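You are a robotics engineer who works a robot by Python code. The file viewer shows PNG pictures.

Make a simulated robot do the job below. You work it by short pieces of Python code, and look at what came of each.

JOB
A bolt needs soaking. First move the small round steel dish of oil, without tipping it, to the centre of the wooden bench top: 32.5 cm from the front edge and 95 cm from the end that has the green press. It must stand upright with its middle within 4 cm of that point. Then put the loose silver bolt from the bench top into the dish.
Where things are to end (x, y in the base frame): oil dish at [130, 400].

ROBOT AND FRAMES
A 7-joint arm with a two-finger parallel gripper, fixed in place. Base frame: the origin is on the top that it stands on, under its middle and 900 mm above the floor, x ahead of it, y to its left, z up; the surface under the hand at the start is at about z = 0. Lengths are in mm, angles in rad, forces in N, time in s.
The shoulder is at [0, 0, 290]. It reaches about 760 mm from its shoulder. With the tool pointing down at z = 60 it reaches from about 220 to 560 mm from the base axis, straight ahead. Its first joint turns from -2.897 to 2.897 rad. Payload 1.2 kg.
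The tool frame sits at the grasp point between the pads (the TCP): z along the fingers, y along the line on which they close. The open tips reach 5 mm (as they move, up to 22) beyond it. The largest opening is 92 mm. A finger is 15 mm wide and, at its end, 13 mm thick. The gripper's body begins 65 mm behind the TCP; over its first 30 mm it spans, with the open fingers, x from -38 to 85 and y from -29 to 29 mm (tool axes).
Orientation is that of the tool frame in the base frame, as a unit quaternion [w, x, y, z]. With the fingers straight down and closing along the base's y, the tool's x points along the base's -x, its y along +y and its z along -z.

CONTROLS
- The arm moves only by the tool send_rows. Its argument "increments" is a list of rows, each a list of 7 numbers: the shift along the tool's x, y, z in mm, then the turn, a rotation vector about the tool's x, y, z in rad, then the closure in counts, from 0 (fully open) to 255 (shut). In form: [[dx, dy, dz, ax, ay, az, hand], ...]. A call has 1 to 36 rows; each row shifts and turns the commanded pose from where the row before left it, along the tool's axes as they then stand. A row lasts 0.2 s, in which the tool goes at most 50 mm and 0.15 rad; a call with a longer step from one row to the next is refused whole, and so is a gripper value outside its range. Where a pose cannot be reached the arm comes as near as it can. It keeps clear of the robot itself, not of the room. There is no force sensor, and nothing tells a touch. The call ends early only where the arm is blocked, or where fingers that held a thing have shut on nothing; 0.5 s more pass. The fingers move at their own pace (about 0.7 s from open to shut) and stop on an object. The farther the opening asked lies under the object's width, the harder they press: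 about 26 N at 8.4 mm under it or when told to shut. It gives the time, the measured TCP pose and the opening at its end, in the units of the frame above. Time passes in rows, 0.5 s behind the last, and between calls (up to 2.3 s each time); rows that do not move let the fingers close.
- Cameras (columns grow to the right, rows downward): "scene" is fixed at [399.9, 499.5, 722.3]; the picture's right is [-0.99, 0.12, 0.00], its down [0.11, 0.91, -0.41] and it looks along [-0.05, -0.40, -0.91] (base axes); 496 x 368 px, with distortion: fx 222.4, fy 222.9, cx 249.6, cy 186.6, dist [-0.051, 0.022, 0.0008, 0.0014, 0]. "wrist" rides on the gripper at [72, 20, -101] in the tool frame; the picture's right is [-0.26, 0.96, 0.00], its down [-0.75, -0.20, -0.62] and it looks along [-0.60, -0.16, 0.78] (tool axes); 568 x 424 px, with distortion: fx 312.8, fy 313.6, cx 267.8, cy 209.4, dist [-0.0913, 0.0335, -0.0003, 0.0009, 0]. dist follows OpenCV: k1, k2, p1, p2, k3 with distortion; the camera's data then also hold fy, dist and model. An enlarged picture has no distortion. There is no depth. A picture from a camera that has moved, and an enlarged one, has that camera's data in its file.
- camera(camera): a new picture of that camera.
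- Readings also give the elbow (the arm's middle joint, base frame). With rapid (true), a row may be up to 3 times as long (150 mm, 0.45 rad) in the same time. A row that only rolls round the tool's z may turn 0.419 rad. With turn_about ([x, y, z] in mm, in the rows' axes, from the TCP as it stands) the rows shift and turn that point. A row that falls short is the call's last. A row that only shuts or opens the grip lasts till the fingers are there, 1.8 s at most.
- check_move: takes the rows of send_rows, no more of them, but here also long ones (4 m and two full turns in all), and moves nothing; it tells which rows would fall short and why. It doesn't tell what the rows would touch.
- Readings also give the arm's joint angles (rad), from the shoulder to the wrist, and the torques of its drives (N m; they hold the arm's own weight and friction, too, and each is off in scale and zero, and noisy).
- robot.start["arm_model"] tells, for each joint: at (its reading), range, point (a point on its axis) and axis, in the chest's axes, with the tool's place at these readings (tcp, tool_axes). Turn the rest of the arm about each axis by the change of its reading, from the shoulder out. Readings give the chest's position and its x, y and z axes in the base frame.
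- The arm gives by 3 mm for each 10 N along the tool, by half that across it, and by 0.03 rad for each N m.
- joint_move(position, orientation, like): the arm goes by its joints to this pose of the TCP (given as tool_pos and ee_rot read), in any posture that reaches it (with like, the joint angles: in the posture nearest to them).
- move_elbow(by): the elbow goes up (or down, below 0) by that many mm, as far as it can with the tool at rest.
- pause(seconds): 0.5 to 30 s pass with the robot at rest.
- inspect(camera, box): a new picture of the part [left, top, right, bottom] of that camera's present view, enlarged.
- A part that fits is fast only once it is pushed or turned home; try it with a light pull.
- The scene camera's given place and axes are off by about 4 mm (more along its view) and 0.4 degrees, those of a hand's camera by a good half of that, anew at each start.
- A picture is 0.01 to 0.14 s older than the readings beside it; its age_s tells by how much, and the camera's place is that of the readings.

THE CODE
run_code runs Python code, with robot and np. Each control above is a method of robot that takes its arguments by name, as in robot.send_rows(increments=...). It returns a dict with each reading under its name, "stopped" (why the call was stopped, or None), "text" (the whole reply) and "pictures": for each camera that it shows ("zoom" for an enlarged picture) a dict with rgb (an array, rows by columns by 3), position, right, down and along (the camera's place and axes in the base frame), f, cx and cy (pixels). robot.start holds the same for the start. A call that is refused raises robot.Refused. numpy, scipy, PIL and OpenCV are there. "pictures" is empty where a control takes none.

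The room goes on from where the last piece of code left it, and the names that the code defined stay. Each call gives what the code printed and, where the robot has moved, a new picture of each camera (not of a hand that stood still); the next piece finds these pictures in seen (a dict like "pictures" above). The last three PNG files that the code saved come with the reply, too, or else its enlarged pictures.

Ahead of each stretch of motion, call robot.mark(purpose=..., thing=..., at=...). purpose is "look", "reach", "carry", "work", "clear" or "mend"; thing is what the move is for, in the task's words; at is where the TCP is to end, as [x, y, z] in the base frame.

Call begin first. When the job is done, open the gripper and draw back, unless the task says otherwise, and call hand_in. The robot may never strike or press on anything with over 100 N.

Request:
begin()

```text
The code runs in /workdir/runs/start0.
time_s: 0.0
tool_pos: [228.9, 276.5, 335.9]
ee_rot: [0.0, 0.0, 1.0, 0.0]
width: 92.1
joint angles: [-0.874, 0.209, 0.009, 1.604, 0.007, 1.33, 0.874]
joint torques: [0.55, -5.03, 0.41, -3.18, 0.12, -0.02, 0.06]
elbow: [55.9, 65.8, 566.4]
chest position: [0.0, -0.1, 289.6]
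chest axes: [[1.0, -0.0002, 0.0], [0.0002, 1.0, 0.0], [0.0, 0.0, 1.0]]
at 0 s; pictures: scene, wrist
```

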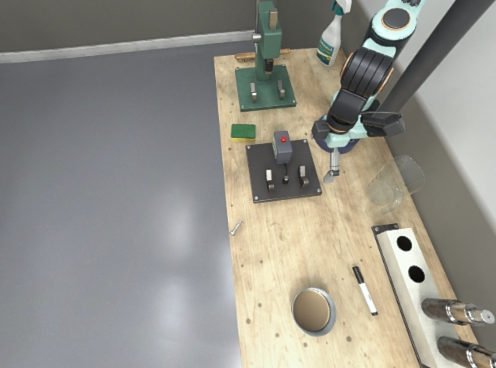

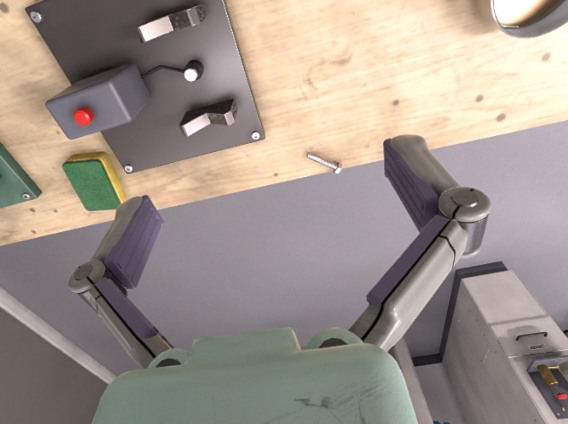

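```python
import cv2
from PIL import Image
print(robot.start.keys())
print(robot.start['text'])
print(robot.start['arm_model'])
P=robot.start['pictures']
for k,v in P.items():
    print(k,{a:b for a,b in v.items() if a!='rgb'})
Image.fromarray(P['scene']['rgb']).resize((1488,1104),Image.BICUBIC).save('s.png')
z1=robot.inspect(camera='scene',box=[275,275,357,345])
z2=robot.inspect(camera='scene',box=[205,200,285,260])
for i,z in enumerate([z1,z2]):
    v=z['pictures']['zoom']; print({a:b for a,b in v.items() if a!='rgb'},v['rgb'].shape)
    Image.fromarray(v['rgb']).save(f'z{i}.png')
```

```text
dict_keys(['stopped', 'text', 'time_s', 'tool_pos', 'ee_rot', 'width', 'joint angles', 'joint torques', 'elbow', 'chest position', 'chest axes', 'pictures', 'arm_model'])
time_s: 0.0
tool_pos: [228.9, 276.5, 335.9]
ee_rot: [0.0, 0.0, 1.0, 0.0]
width: 92.1
joint angles: [-0.874, 0.209, 0.009, 1.604, 0.007, 1.33, 0.874]
joint torques: [0.55, -5.03, 0.41, -3.18, 0.12, -0.02, 0.06]
elbow: [55.9, 65.8, 566.4]
chest position: [0.0, -0.1, 289.6]
chest axes: [[1.0, -0.0002, 0.0], [0.0002, 1.0, 0.0], [0.0, 0.0, 1.0]]
{'at': [-0.87371, 0.20857, 0.00873, 1.60326, 0.0075, 1.32959, 0.87511], 'range': [[-2.86234, 2.86234], [-1.46608, 2.05949], [-2.56563, 2.56563], [0.03491, 2.56563], [-1.46608, 1.46608], [-2.00713, 2.00713], [-3.00197, 3.00197]], 'point': [[0.0, 0.0, -100.0], [0.0, 0.0, 0.0], [11.6, 13.8, 85.1], [57.2, 68.7, 277.5], [195.0, 236.2, 255.1], [228.6, 276.5, 242.2], [228.6, 276.5, 172.2]], 'axis': [[0.0, 0.0, -1.0], [-0.7667, 0.642, 0.0], [0.133, 0.1588, 0.9783], [-0.7721, 0.6354, 0.0018], [-0.1531, -0.1833, -0.9711], [-0.7675, 0.6411, 0.0], [0.0, 0.0, -1.0]], 'slides': [False, False, False, False, False, False, False], 'tcp': [228.6, 276.5, 46.2], 'tool_axes': [[-1.0, 0.0002, 0.0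], [0.0002, 1.0, 0.0], [0.0, 0.0, -1.0]]}
scene {'position': array([399.9, 499.5, 722.3]), 'right': array([-0.9922,  0.1245,  0.    ]), 'down': array([ 0.1137,  0.9063, -0.407 ]), 'along': array([-0.0507, -0.4038, -0.9134]), 'f': 222.4, 'cx': 249.6, 'cy': 186.6, 'fy': 222.9, 'dist': array([-0.051 ,  0.022 ,  0.0008,  0.0014,  0.    ]), 'model': 'radial', 'age_s': 0.043}
wrist {'position': array([156.3, 294.9, 436.6]), 'right': array([ 0.262 ,  0.9651, -0.0017]), 'down': array([ 0.754 , -0.2036,  0.6244]), 'along': array([ 0.6023, -0.1648, -0.781 ]), 'f': 312.8, 'cx': 267.8, 'cy': 209.4, 'fy': 313.6, 'dist': array([-0.0913,  0.0335, -0.0003,  0.0009,  0.    ]), 'model': 'radial', 'age_s': 0.035}
{'position': array([399.9, 499.5, 722.3]), 'right': array([-0.9922,  0.1245,  0.    ]), 'down': array([ 0.1137,  0.9063, -0.407 ]), 'along': array([-0.0507, -0.4038, -0.9134]), 'f': 1124.4, 'cx': -94.1, 'cy': -448.9, 'age_s': 0.043} (369, 496, 3)
{'position': array([399.9, 499.5, 722.3]), 'right': array([-0.9922,  0.1245,  0.    ]), 'down': array([ 0.1137,  0.9063, -0.407 ]), 'along': array([-0.0507, -0.4038, -0.9134]), 'f': 1359.9, 'cx': 276.5, 'cy': -82.0, 'age_s': 0.043} (369, 496, 3)
at 0 s; pictures: s.png, z0.png, z1.png
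```

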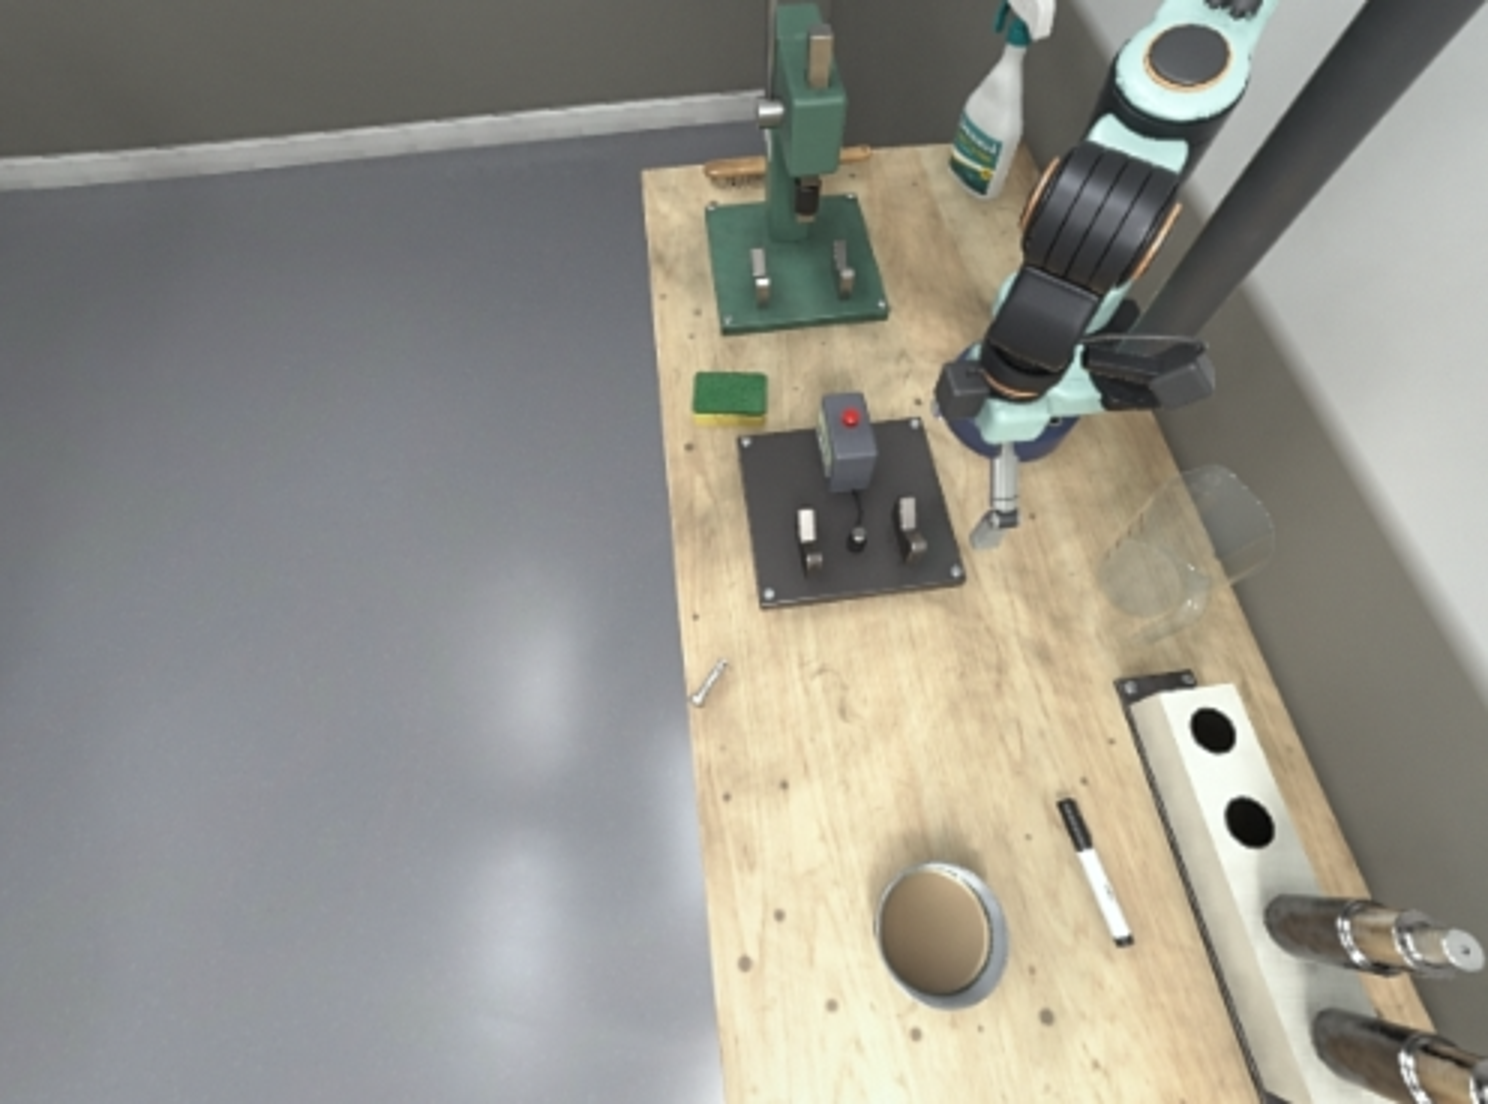

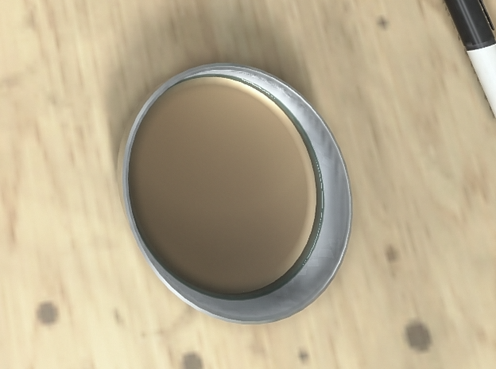

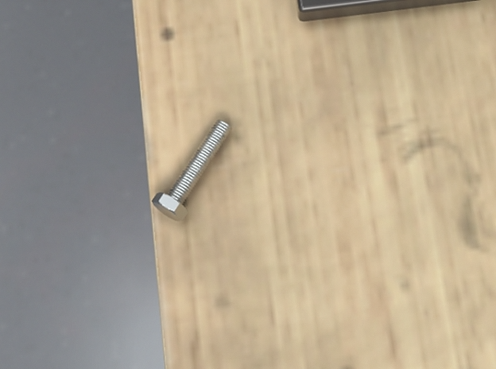

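```python
def ray(c,u,v):
    fy=c.get('fy',c['f'])
    if 'dist' in c:
        K=np.array([[c['f'],0,c['cx']],[0,fy,c['cy']],[0,0,1.]])
        x,y=cv2.undistortPointsIter(np.array([[[u,v]]],float),K,np.array(c['dist'],float),None,None,(3,100,1e-9))[0,0]
    else:
        x=(u-c['cx'])/c['f'];y=(v-c['cy'])/fy
    d=x*np.array(c['right'])+y*np.array(c['down'])+np.array(c['along'])
    return np.array(c['position'],float),d/np.linalg.norm(d)
def onz(c,u,v,z=0):
    o,d=ray(c,u,v); return o+d*(z-o[2])/d[2]
def proj(c,p):
    q=np.atleast_2d(p)-np.array(c['position'])
    R=np.array([c['right'],c['down'],c['along']]); q=q@np.linalg.inv(R)
    K=np.array([[c['f'],0,c['cx']],[0,c.get('fy',c['f']),c['cy']],[0,0,1.]])
    return cv2.projectPoints(q.astype(float),np.zeros(3),np.zeros(3),K,np.array(c.get('dist',np.zeros(5)),float))[0][:,0]
def tri(*rs):
    A=np.zeros((3,3));b=np.zeros(3)
    for o,d in rs:
        M=np.eye(3)-np.outer(d,d);A+=M;b+=M@o
    p=np.linalg.solve(A,b)
    return p,[np.linalg.norm(np.cross(p-o,d)) for o,d in rs]
np.set_printoptions(precision=3,suppress=True)
S=P['scene'];W=P['wrist']
Z1=z1['pictures']['zoom'];Z2=z2['pictures']['zoom']
s3=lambda u,v,z=0: onz(S,(u-1)/3,(v-1)/3,z)
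print('corner',s3(642,171),s3(1025,142),'front',s3(724,1100),'back',s3(1430,1020),s3(1180,470))
print('marker',s3(1066,802,8),s3(1124,942,8),'jug',s3(1145,578),'rack',s3(1117,683),s3(1260,1095),'plate',s3(762,607),s3(965,582))
print('bolt',onz(Z2,169,206,6),onz(Z2,224,123,4))
print('target px',proj(S,[130,400,0])*3+1)
w1=robot.inspect(camera='wrist',box=[468,0,568,74])['pictures']['zoom']
w2=robot.inspect(camera='wrist',box=[280,125,375,196])['pictures']['zoom']
s4=robot.inspect(camera='scene',box=[290,130,450,290])['pictures']['zoom']
for n,v in zip('abc',[w1,w2,s4]):
    Image.fromarray(v['rgb']).resize((v['rgb'].shape[1]*2,v['rgb'].shape[0]*2),Image.BICUBIC).save(f'{n}.png')
```

```text
corner [ 448.843 -535.278    0.   ] [-199.303 -532.555    0.   ] front [448.102 695.456   0.   ] back [-204.437  716.876    0.   ] [-203.971  122.16     0.   ]
marker [ 73.457 490.852   8.   ] [ 56.904 620.622   8.   ] jug [-102.951  260.494    0.   ] rack [-25.679 377.59    0.   ] [-25.656 752.02    0.   ] plate [353.117 239.504   0.   ] [112.706 238.505   0.   ]
bolt [437.029 340.628   6.   ] [403.396 299.073   4.   ]
target px [[986.981 721.897]]
at 0 s; pictures: a.png, b.png, c.png
```

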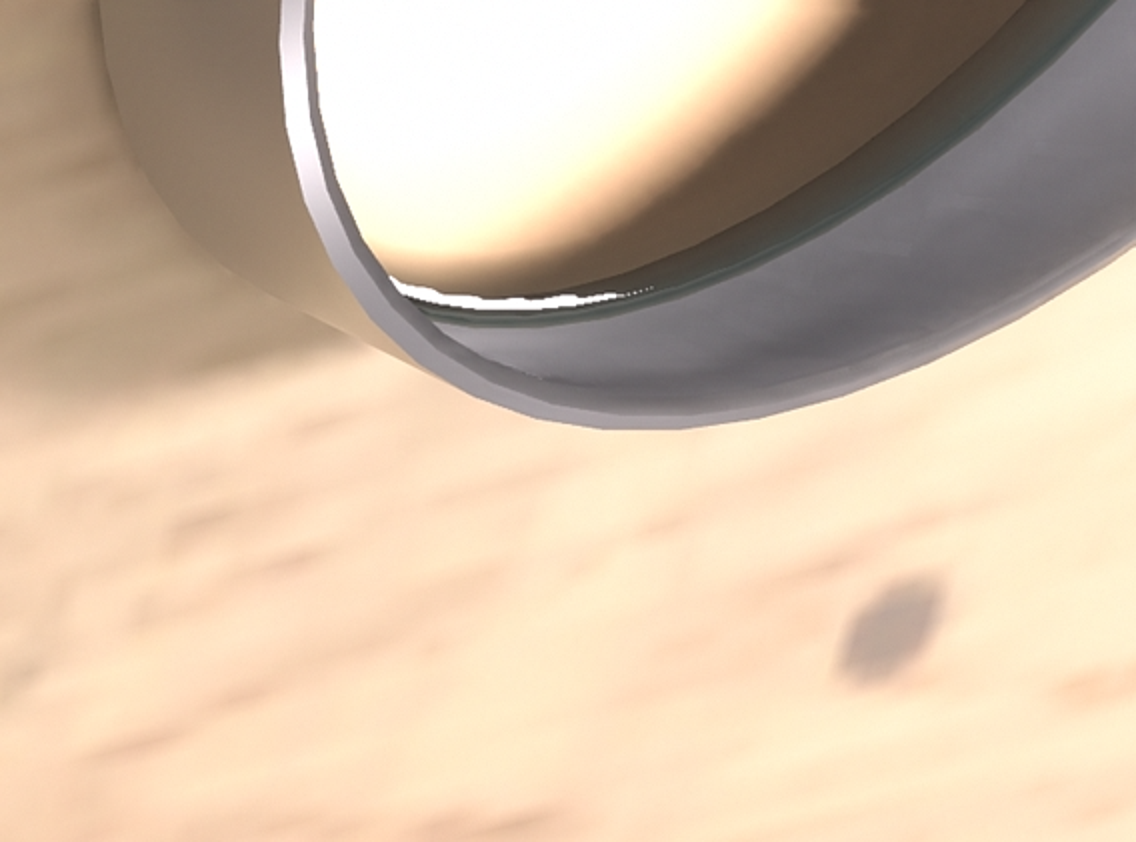

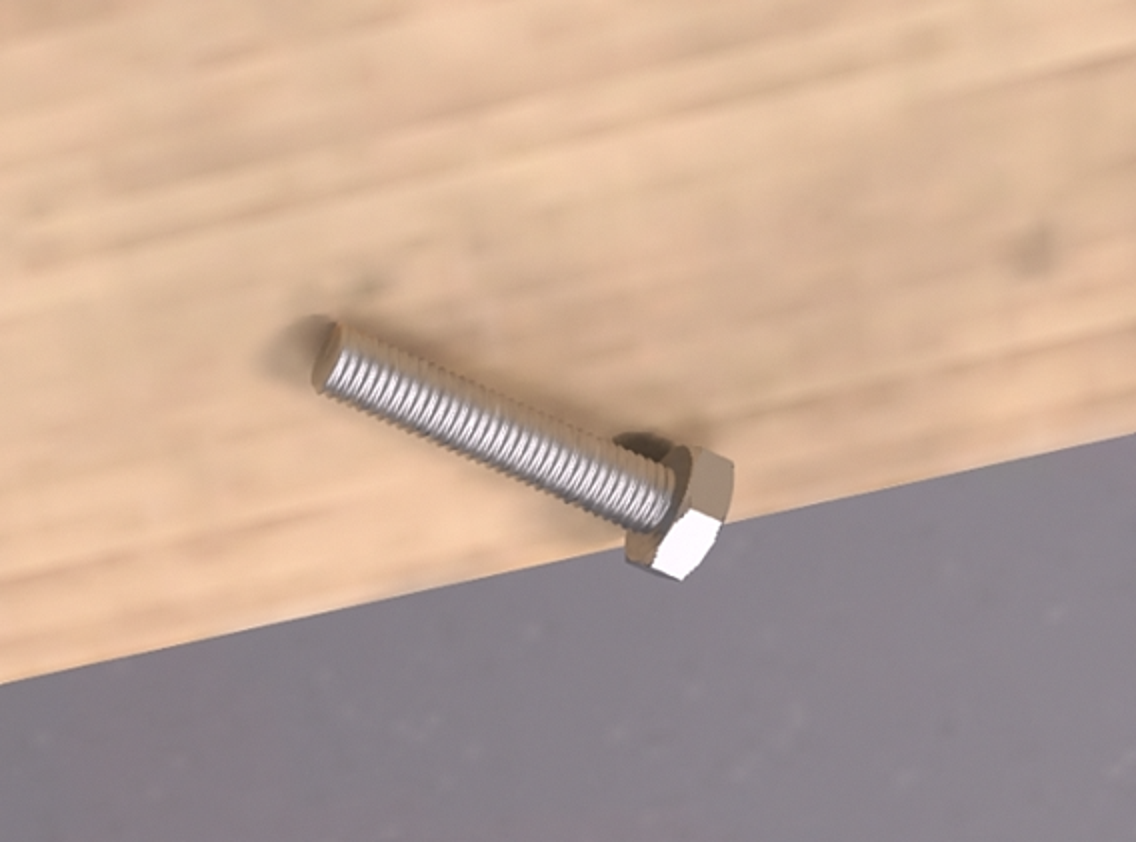

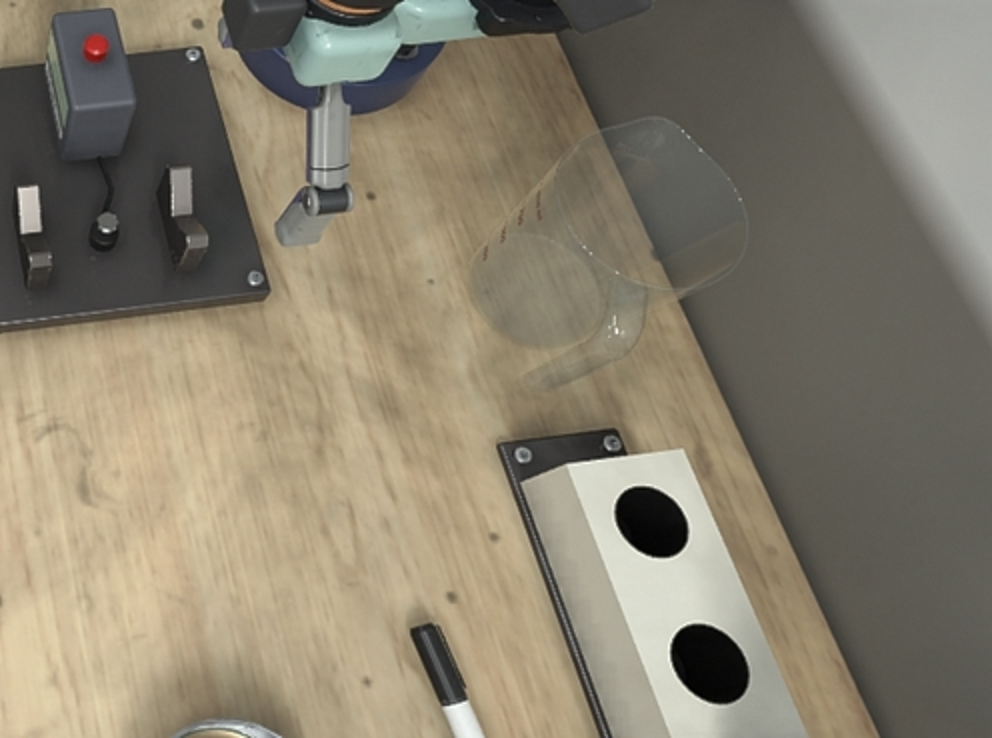

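```python
from scipy.optimize import least_squares
h=lambda u,v:((u-.5)/2,(v-.5)/2)
print('knot',tri(ray(w1,*h(892,630)),ray(Z1,47,313)), onz(w1,*h(892,630)),onz(Z1,47,313))
print('knot',tri(ray(w1,*h(892,630)),ray(S,(779-1)/3,(915-1)/3)))
print('bolt tip',tri(ray(w2,*h(326,357)),ray(Z2,224,123)))
print('bolt head',tri(ray(w2,*h(680,512)),ray(Z2,169,206)))
print('edge',onz(w2,*h(0,684)),onz(w2,*h(1136,435)),onz(Z2,133,0),onz(Z2,165,368))
for a,b in [((395.5,102.5),(726,797)),((479,98),(779,915)),((501,117),(744,963)),((256,135),(769,594))]:
    print(tri(ray(W,*a),ray(S,(b[0]-1)/3,(b[1]-1)/3)),onz(W,*a),s3(*b))
Image.fromarray(Z1['rgb']).resize((1488,1107),Image.BICUBIC).save('a.png')
Image.fromarray(W['rgb']).resize((1704,1272),Image.BICUBIC).save('b.png')
```

```text
knot (array([340.457, 637.359,  -6.763]), [np.float64(0.9738997414882374), np.float64(0.9738997414885352)]) [338.289 631.385   0.   ] [340.275 636.732   0.   ]
knot (array([348.53 , 571.925,  48.402]), [np.float64(37.48564129237315), np.float64(37.48564129237317)])
bolt tip (array([404.53 , 294.019,  -5.484]), [np.float64(2.5600413001963394), np.float64(2.560041300196268)])
bolt head (array([438.541, 336.824,  -0.945]), [np.float64(2.480377635428836), np.float64(2.480377635428678)])
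edge [442.54  236.979   0.   ] [443.452 396.148  -0.   ] [446.764 220.505   0.   ] [446.953 420.861   0.   ]
(array([407.279, 446.209, -93.905]), [np.float64(18.099827746144314), np.float64(18.09982774614424)]) [352.284 430.002   0.   ] [417.277 440.491   0.   ]
(array([378.884, 555.39 ,  -9.243]), [np.float64(0.7577410643910165), np.float64(0.7577410643912532)]) [374.752 549.421   0.   ] [378.632 555.227   0.   ]
(array([417.773, 592.318,  -7.903]), [np.float64(0.4211227946389424), np.float64(0.4211227946389242)]) [413.391 586.712   0.   ] [417.293 591.618   0.   ]
(array([344.442, 226.644,  10.344]), [np.float64(1.9743831336376714), np.float64(1.974383133637781)]) [350.017 223.107   0.   ] [342.956 224.675   0.   ]
at 0 s; pictures: a.png, b.png
```

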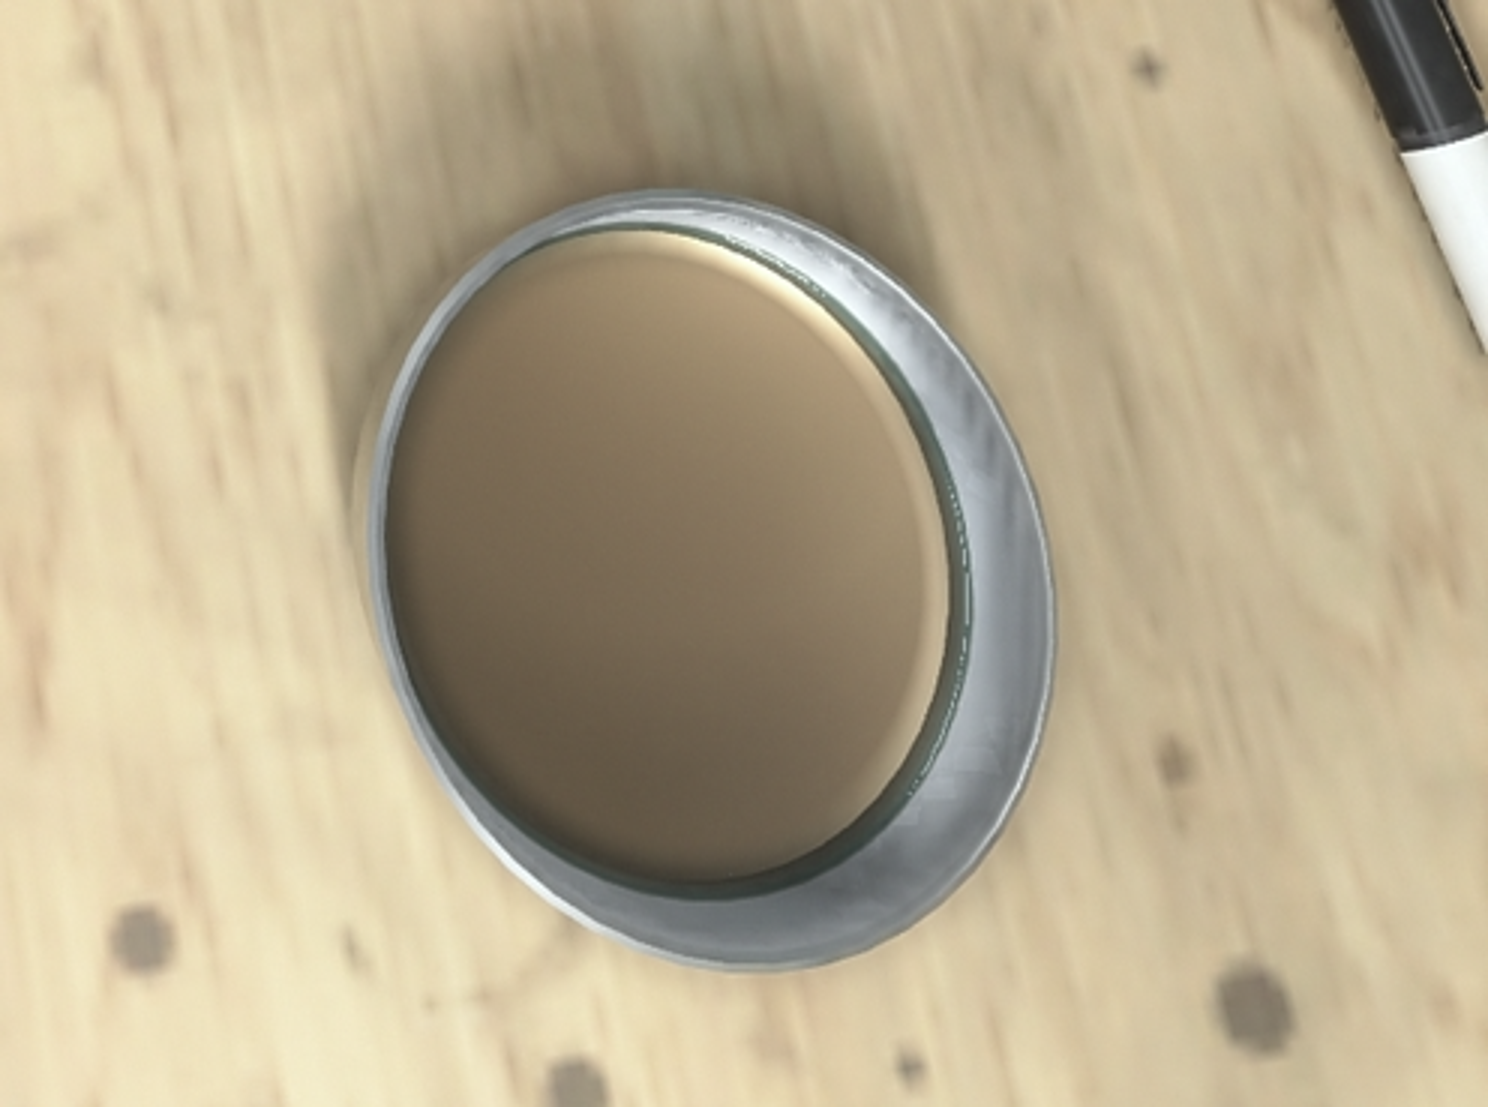

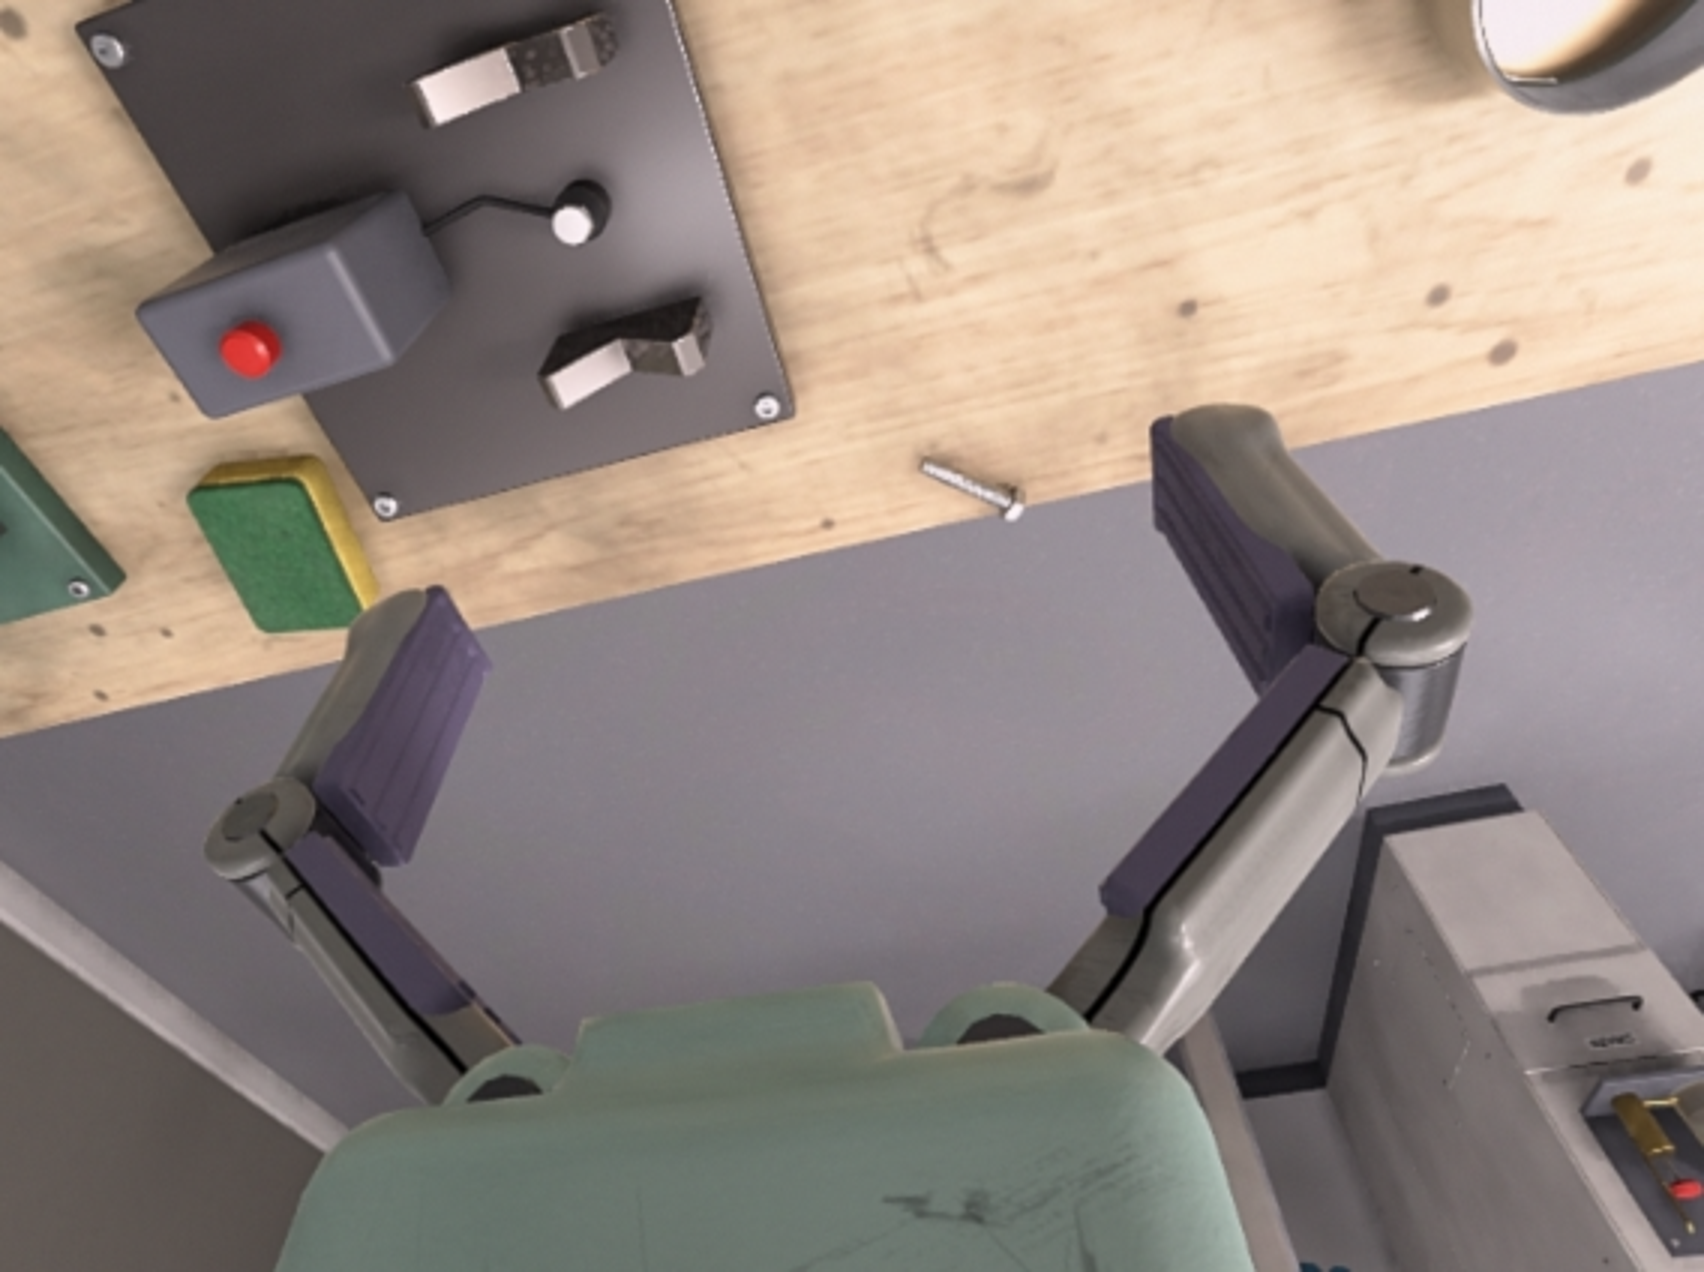

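```python
from scipy.spatial.transform import Rotation as Rot
t3=lambda u,v:((u-1)/3,(v-1)/3)
rimS=[t3(*p) for p in [(670,188),(780,208),(870,258),(965,358),(1030,490),(1057,620),(1040,760),(980,870),(880,947),(770,973),(660,961),(550,907),(460,812),(395,690),(369,560),(378,430),(425,322),(500,244),(580,202)]]
rimW=[h(*p) for p in [(281,0),(279,60),(286,130),(301,197),(332,268),(375,328),(440,381),(530,418),(640,430),(780,411),(900,373),(1020,316),(1130,250)]]
def fit(sets,x0=(240,590,35,52)):
    def f(x):
        return np.array([np.linalg.norm(onz(c,u,v,x[2])[:2]-x[:2])-x[3] for c,pts in sets for u,v in pts])
    r=least_squares(f,x0); return r.x,np.std(r.fun)
print(fit([(Z1,rimS),(w1,rimW)]))
baseW=[h(*p) for p in [(102,0),(106,70),(122,130),(150,185),(192,240)]]
for z in (0,-7): print([onz(w1,*p,z) for p in baseW])
# shared features, by image alignment on the table plane
sa=robot.inspect(camera='scene',box=[225,195,315,262])['pictures']['zoom']
sb=robot.inspect(camera='scene',box=[228,252,348,342])['pictures']['zoom']
wa=robot.inspect(camera='wrist',box=[240,35,430,190])['pictures']['zoom']
wb=robot.inspect(camera='wrist',box=[440,35,568,135])['pictures']['zoom']
def ortho(c,x0,x1,y0,y1,z=0,s=3):
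    xs=np.arange(x1,x0,-1/s);ys=np.arange(y0,y1,1/s)
    X,Y=np.meshgrid(xs,ys)
    uv=proj(c,np.c_[X.ravel(),Y.ravel(),np.full(X.size,z)]).astype(np.float32).reshape(*X.shape,2)
    return cv2.remap(c['rgb'],uv[...,0],uv[...,1],cv2.INTER_CUBIC)
def sv(c,n,k=2): Image.fromarray(c['rgb']).resize((c['rgb'].shape[1]*k,c['rgb'].shape[0]*k),Image.BICUBIC).save(n)
Image.fromarray(np.hstack([ortho(sa,240,470,200,400),ortho(wa,240,470,200,400)])).save('a.png')
Image.fromarray(np.hstack([ortho(sb,240,470,410,660),np.maximum(ortho(wa,240,470,410,660),ortho(wb,240,470,410,660))])).save('b.png')
```

```text
(array([234.193, 586.699,  37.608,  61.186]), np.float64(0.6867033205507164))
[array([245.284, 528.382,   0.   ]), array([252.263, 529.825,   0.   ]), array([258.738, 532.45 ,  -0.   ]), array([265.18 , 536.357,   0.   ]), array([272.156, 541.878,   0.   ])]
[array([246.711, 532.125,  -7.   ]), array([253.801, 533.592,  -7.   ]), array([260.381, 536.258,  -7.   ]), array([266.926, 540.228,  -7.   ]), array([274.014, 545.838,  -7.   ])]
at 0 s; pictures: a.png, b.png
```

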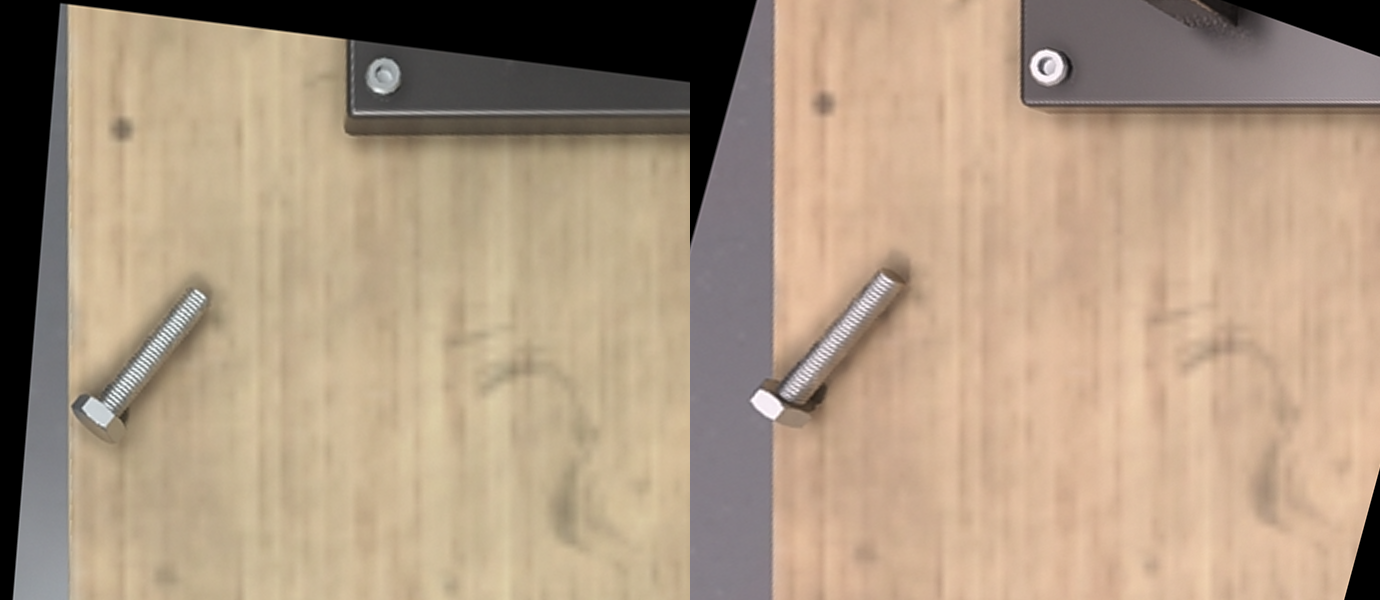

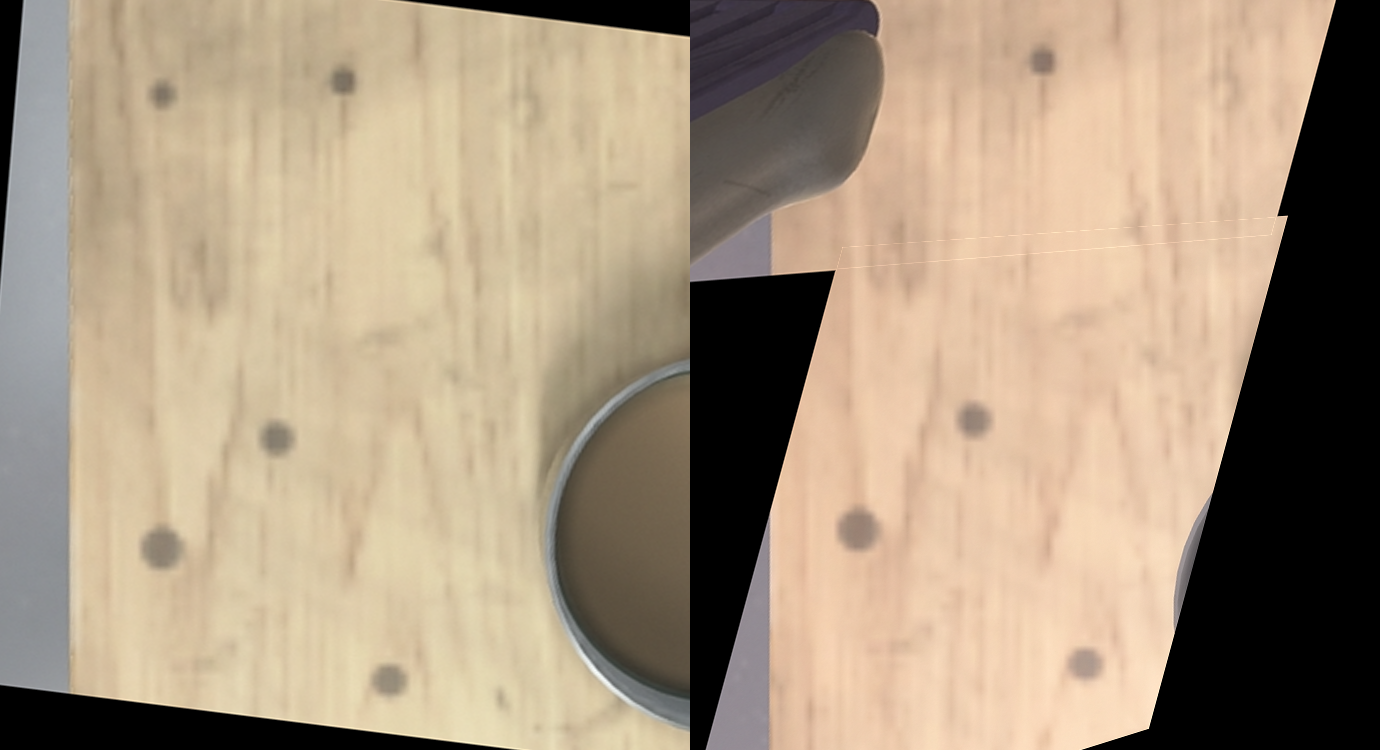

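```python
def op(u,v,y0,second=False):
    if second:u-=690
    return np.array([470-u/3,y0+v/3,0.])
pairs=[(op(121,129,200),op(824,103,200,1)),(op(167,575,200),op(866,553,200,1)),(op(451,586,200),op(1150,565,200,1)),(op(528,367,200),op(1229,345,200,1)),
(op(343,80,410),op(1042,61,410,1)),(op(276,438,410),op(973,420,410,1)),(op(161,548,410),op(858,529,410,1)),(op(389,680,410),op(1085,663,410,1))]
def corr(c,x):
    R=Rot.from_rotvec(x[3:]).as_matrix(); d=dict(c)
    d['position']=np.array(c['position'])+x[:3]
    for k in('right','down','along'): d[k]=R@np.array(c[k])
    return d
obs=[(proj(sa,a)[0],proj(wa,b)[0]) for a,b in pairs]
def f(x):
    a=corr(sa,x[:6]);b=corr(wa,x[6:])
    r=[(onz(a,*p)-onz(b,*q))[:2]/0.3 for p,q in obs]
    return np.r_[np.ravel(r),x[:3]/[2.5,2.5,4],x[3:6]/0.0045,x[6:9]/1.5,x[9:]/0.0027]
r=least_squares(f,np.zeros(12),x_scale=[1,1,1,.002,.002,.002]*2);cal=r.x;print(cal[:3],cal[3:6]*57.3,cal[6:9],cal[9:]*57.3,r.fun)
cS=lambda c:corr(c,cal[:6]);cW=lambda c:corr(c,cal[6:])
D,e=fit([(cS(Z1),rimS),(cW(w1),rimW)]);print('rim',D,e)
print('base r',[np.linalg.norm(onz(cW(w1),*p)[:2]-D[:2]) for p in baseW])
print('base r S',[np.linalg.norm(onz(cS(Z1),*t3(*p))[:2]-D[:2]) for p in [(352,500),(361,420),(381,360)]])
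print('inner rim',[np.linalg.norm(onz(cW(w1),*h(*p),D[2])[:2]-D[:2]) for p in [(305,30),(313,140),(350,235),(440,347),(640,415)]])
oilS=[t3(*p) for p in [(640,222),(750,243),(850,315),(925,415),(972,590),(952,720),(890,825),(800,885),(710,900),(600,873),(520,820)]]
oilW=[h(*p) for p in [(450,322),(520,330),(640,312),(780,262),(900,190),(1020,97),(1112,0)]]
print('oil edge',fit([(cS(Z1),oilS),(cW(w1),oilW)]))
oilS2=[t3(*p) for p in [(640,230),(750,255),(850,335),(915,435),(948,590),(930,715),(870,810),(790,866),(710,882),(600,857),(520,810)]]
oilW2=[h(*p) for p in [(520,298),(640,275),(780,205),(900,120),(1025,0)]]
print('oil inner',fit([(cS(Z1),oilS2),(cW(w1),oilW2)]))
print('bolt tip',tri(ray(cW(w2),*h(326,357)),ray(cS(Z2),224,123)))
print('bolt head',tri(ray(cW(w2),*h(680,512)),ray(cS(Z2),169,206)))
```

```text
[-0.835 -1.513  3.153] [-0.389  0.023 -0.17 ] [ 0.301  0.545 -0.373] [-0.092 -0.178  0.074] [ 1.822  0.92  -0.288  0.118 -1.369  0.625 -0.944  0.35  -0.127 -1.317
  0.009 -0.754  0.912  0.063  0.026  0.067 -0.334 -0.605  0.788 -1.507
  0.09  -0.66   0.2    0.363 -0.248 -0.592 -1.152  0.481]
rim [233.937 580.861  44.774  60.387] 0.2973963467716701
base r [np.float64(54.24997430958258), np.float64(54.91265522432517), np.float64(55.197692996190376), np.float64(55.292528915148644), np.float64(55.62277054072068)]
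base r S [np.float64(55.260258662653534), np.float64(55.88223474028383), np.float64(56.38899558257119)]
inner rim [np.float64(57.95696987376099), np.float64(58.30861582934772), np.float64(58.0585462403983), np.float64(58.386394642123406), np.float64(58.98563004712142)]
oil edge (array([233.834, 580.189,  20.062,  54.114]), np.float64(0.40676173164492946))
oil inner (array([233.552, 580.216,  11.192,  52.807]), np.float64(0.49902955372559893))
bolt tip (array([401.635, 291.942,   5.601]), [np.float64(0.10299139909092006), np.float64(0.10299139909088739)])
bolt head (array([435.432, 333.986,   9.085]), [np.float64(0.10775824732241084), np.float64(0.10775824732241615)])
at 0 s; pictures: none, as the robot has not moved
```

```python
from scipy.spatial.transform import Slerp
from scipy.interpolate import CubicSpline
def q2R(q): return Rot.from_quat([q[1],q[2],q[3],q[0]])
R0=q2R([0,0,1,0])
def ori(yaw,lean=0): return Rot.from_euler('z',yaw,degrees=True)*Rot.from_euler('x',lean,degrees=True)*R0
cmd={'p':np.array(robot.start['tool_pos'],float),'R':q2R(robot.start['ee_rot']),'g':0}
def rows_from(poses,start=None):
    s=start or cmd; p,R=s['p'],s['R']; rows=[]
    for q,Q,g in poses:
        rows.append([*map(float,R.inv().apply(q-p)),*map(float,(R.inv()*Q).as_rotvec()),int(round(g))]); p,R=q,Q
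    return rows
def ease(t): return t**3*(10-15*t+6*t*t)
def ease2(t): return (1-np.cos(np.pi*t))/2
def bez(ctrl,s):
    from math import comb
    ctrl=np.array(ctrl,float);n=len(ctrl)-1
    u=np.linspace(0,1,400);C=sum(comb(n,i)*(u**i*(1-u)**(n-i))[:,None]*ctrl[i] for i in range(n+1))
    L=np.r_[0,np.cumsum(np.linalg.norm(np.diff(C,axis=0),axis=1))]
    if L[-1]<1e-9: return np.repeat(ctrl[:1],len(s),0)
    return np.array([np.interp(s*L[-1],L,C[:,k]) for k in range(3)]).T
def seg(ctrl,R1,g1,n,start=None,ez=ease2,rspan=(0,1),gspan=(0,1)):
    st=start or cmd
    s=ez(np.arange(1,n+1)/n); pts=bez([st['p'],*ctrl],s)
    sl=Slerp([0,1],Rot.concatenate([st['R'],R1]))
    sp=lambda a:np.clip((s-a[0])/(a[1]-a[0]),0,1)
    return [(pts[i],sl(sp(rspan)[i]),st['g']+(g1-st['g'])*sp(gspan)[i]) for i in range(n)]
def end(poses): return dict(zip('pRg',poses[-1]))
def go(poses):
    global last
    last=robot.send_rows(increments=rows_from(poses)); cmd.update(end(poses))
    print(last['text']);print('cmd',cmd['p'],'rot err deg',(q2R(last['ee_rot'])*cmd['R'].inv()).as_rotvec()*57.3)
    return last
yaw=-10;nrm=np.array([np.cos(np.radians(270+yaw)),np.sin(np.radians(270+yaw)),0])
Rg=ori(yaw,6.5);print(Rg.as_matrix())
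G=np.array([D[0],D[1],45.5])+59.3*nrm
pre=G-65*Rg.apply([0,0,1]);print(G,pre)
a=seg([pre+[0,-30,90],pre],Rg,150,11)
b=seg([G],Rg,150,6,start=end(a))
print(robot.check_move(increments=rows_from(a+b))['text'])
print(np.linalg.norm(np.array(rows_from(a))[:,:3],axis=1))
```

```text
[[-0.985  0.173  0.02 ]
 [ 0.174  0.978  0.111]
 [ 0.     0.113 -0.994]]
[223.64  522.462  45.5  ] [222.362 515.216 110.082]
every row is in reach
[ 6.751 19.707 31.065 39.907 45.514 47.432 45.504 39.887 31.041 19.693
  6.75 ]
at 0 s; pictures: scene, wrist
```

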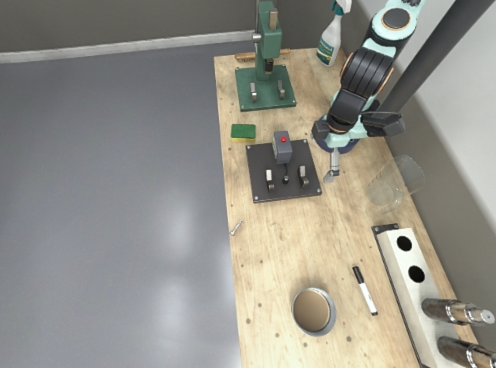

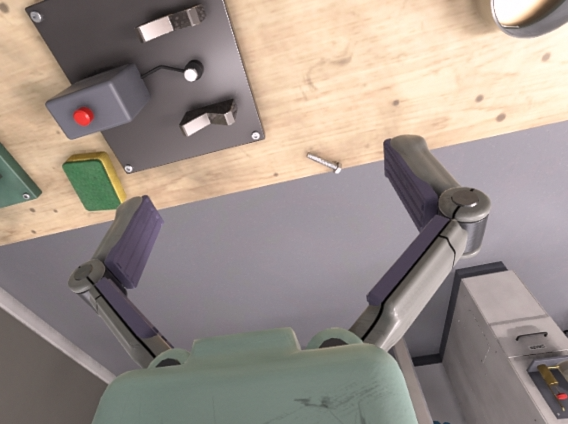

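```python
robot.mark(purpose='reach',thing='oil dish',at=G.tolist())
a=seg([pre+[0,-30,90],pre],Rg,165,11)
r=go(a)
W2=r['pictures']['wrist'] if 'wrist' in r['pictures'] else robot.camera(camera='wrist')['pictures']['wrist']
def circ(c,z,r,n=60):
    t=np.linspace(0,2*np.pi,n,endpoint=False);return np.c_[c[0]+r*np.cos(t),c[1]+r*np.sin(t),np.full(n,z)]
def over(c,sets,name,k=3):
    im=cv2.resize(c['rgb'],None,fx=k,fy=k,interpolation=cv2.INTER_CUBIC)
    for pts,col in sets:
        for u,v in proj(c,pts): cv2.circle(im,(int(round(u*k+(k-1)/2)),int(round(v*k+(k-1)/2))),2,col,-1)
    Image.fromarray(im).save(name)
over(W2,[(circ(D,D[2],D[3]),(255,0,0)),(circ(D,0,55.3),(0,0,255)),(circ(D,20,54.1),(0,255,0))],'a.png')
```

```text
time_s: 2.6
tool_pos: [221.7, 514.3, 110.7]
ee_rot: [0.003, 0.085, 0.995, 0.056]
width: 33.6
joint angles: [-1.127, 1.175, 0.126, 0.77, 0.187, 1.087, 1.169]
joint torques: [0.4, -9.74, 0.71, -3.12, 0.03, -0.17, 0.04]
elbow: [118.0, 255.9, 375.2]
joints allow a turn about the tool's z of: [2.618, -5.236]
chest position: [0.0, -0.1, 289.6]
chest axes: [[1.0, 0.0, 0.0], [0.0, 1.0, 0.0], [0.0, 0.0, 1.0]]
cmd [222.362 515.216 110.082] rot err deg [-0.039  0.213  0.246]
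at 3 s; pictures: scene, wrist, a.png
```

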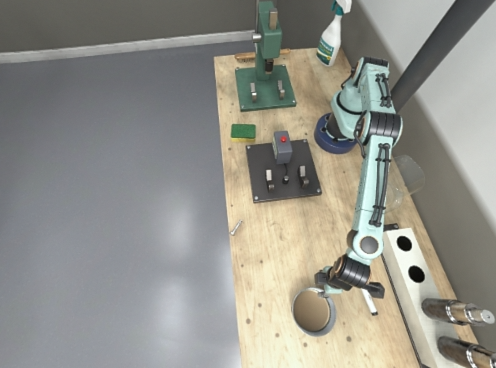

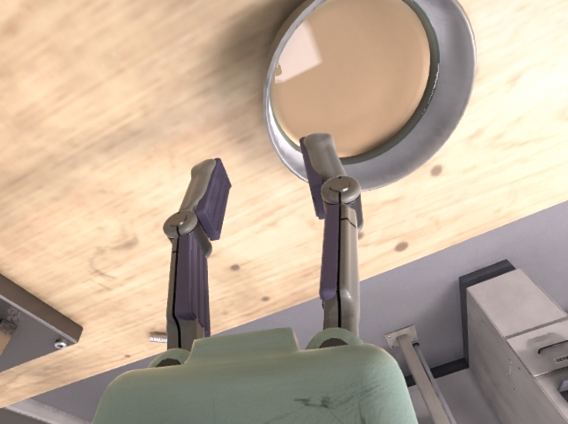

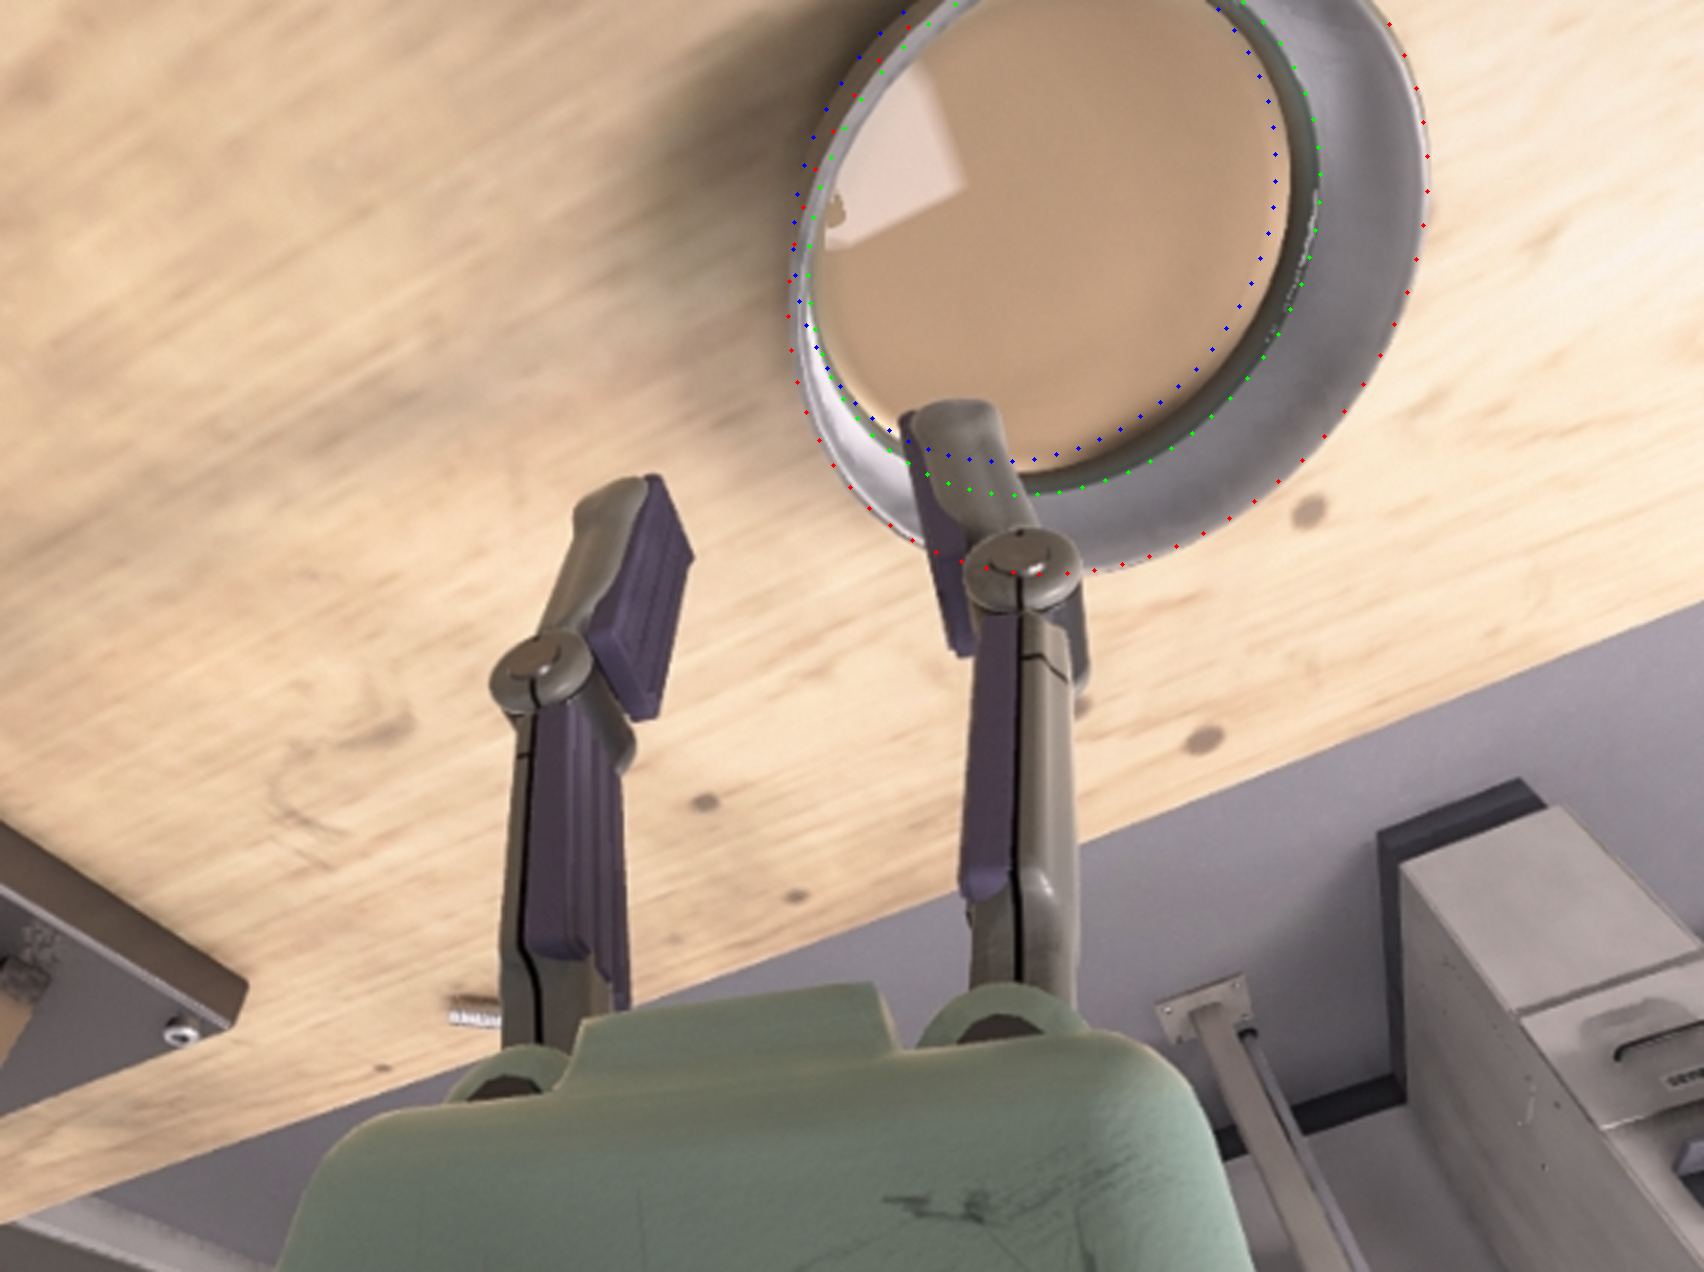

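```python
def intool(c,u,v,y,rd):
    o,d=ray(c,u,v);R=q2R(rd['ee_rot']);o=R.inv().apply(o-np.array(rd['tool_pos']));d=R.inv().apply(d)
    return o+d*(y-o[1])/d[1]
for p in [(660,476),(694,556),(603,635),(657,716)]: print(intool(W2,*t3(*p),-16.8,last))
for p in [(900,415),(952,650)]: print(intool(W2,*t3(*p),16.8,last))
for p in [(1309,511),(1204,740),(706,802),(796,896),(383,1068)]: print(onz(W2,*t3(*p)),onz(cW(W2),*t3(*p)))
print([onz(cS(sa),*o[0]) for o in obs])
zz=robot.inspect(camera='wrist',box=[190,0,390,200])['pictures']['zoom'];sv(zz,'a.png')
zs=robot.inspect(camera='scene',box=[280,235,410,345])['pictures']['zoom'];sv(zs,'b.png')
```

```text
[ 12.82  -16.8    19.231]
[ -1.733 -16.8    19.648]
[ 16.188 -16.8   -20.684]
[  0.956 -16.8   -17.845]
[-16.685  16.8    79.402]
[-70.63  16.8   66.35]
[339.973 631.38   -0.   ] [340.854 631.856   0.   ]
[415.628 586.766   0.   ] [416.971 587.403   0.   ]
[353.898 431.063   0.   ] [355.392 431.323  -0.   ]
[413.891 434.965   0.   ] [415.723 435.225   0.   ]
[426.025 236.605   0.   ] [428.614 235.807   0.   ]
[array([427.965, 234.729,   0.   ]), array([412.953, 384.606,   0.   ]), array([317.785, 388.573,   0.   ]), array([291.687, 315.129,   0.   ]), array([354.122, 430.05 ,   0.   ]), array([376.948, 549.851,   0.   ]), array([415.532, 586.512,   0.   ]), array([339.42 , 630.842,   0.   ])]
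at 3 s; pictures: a.png, b.png
```

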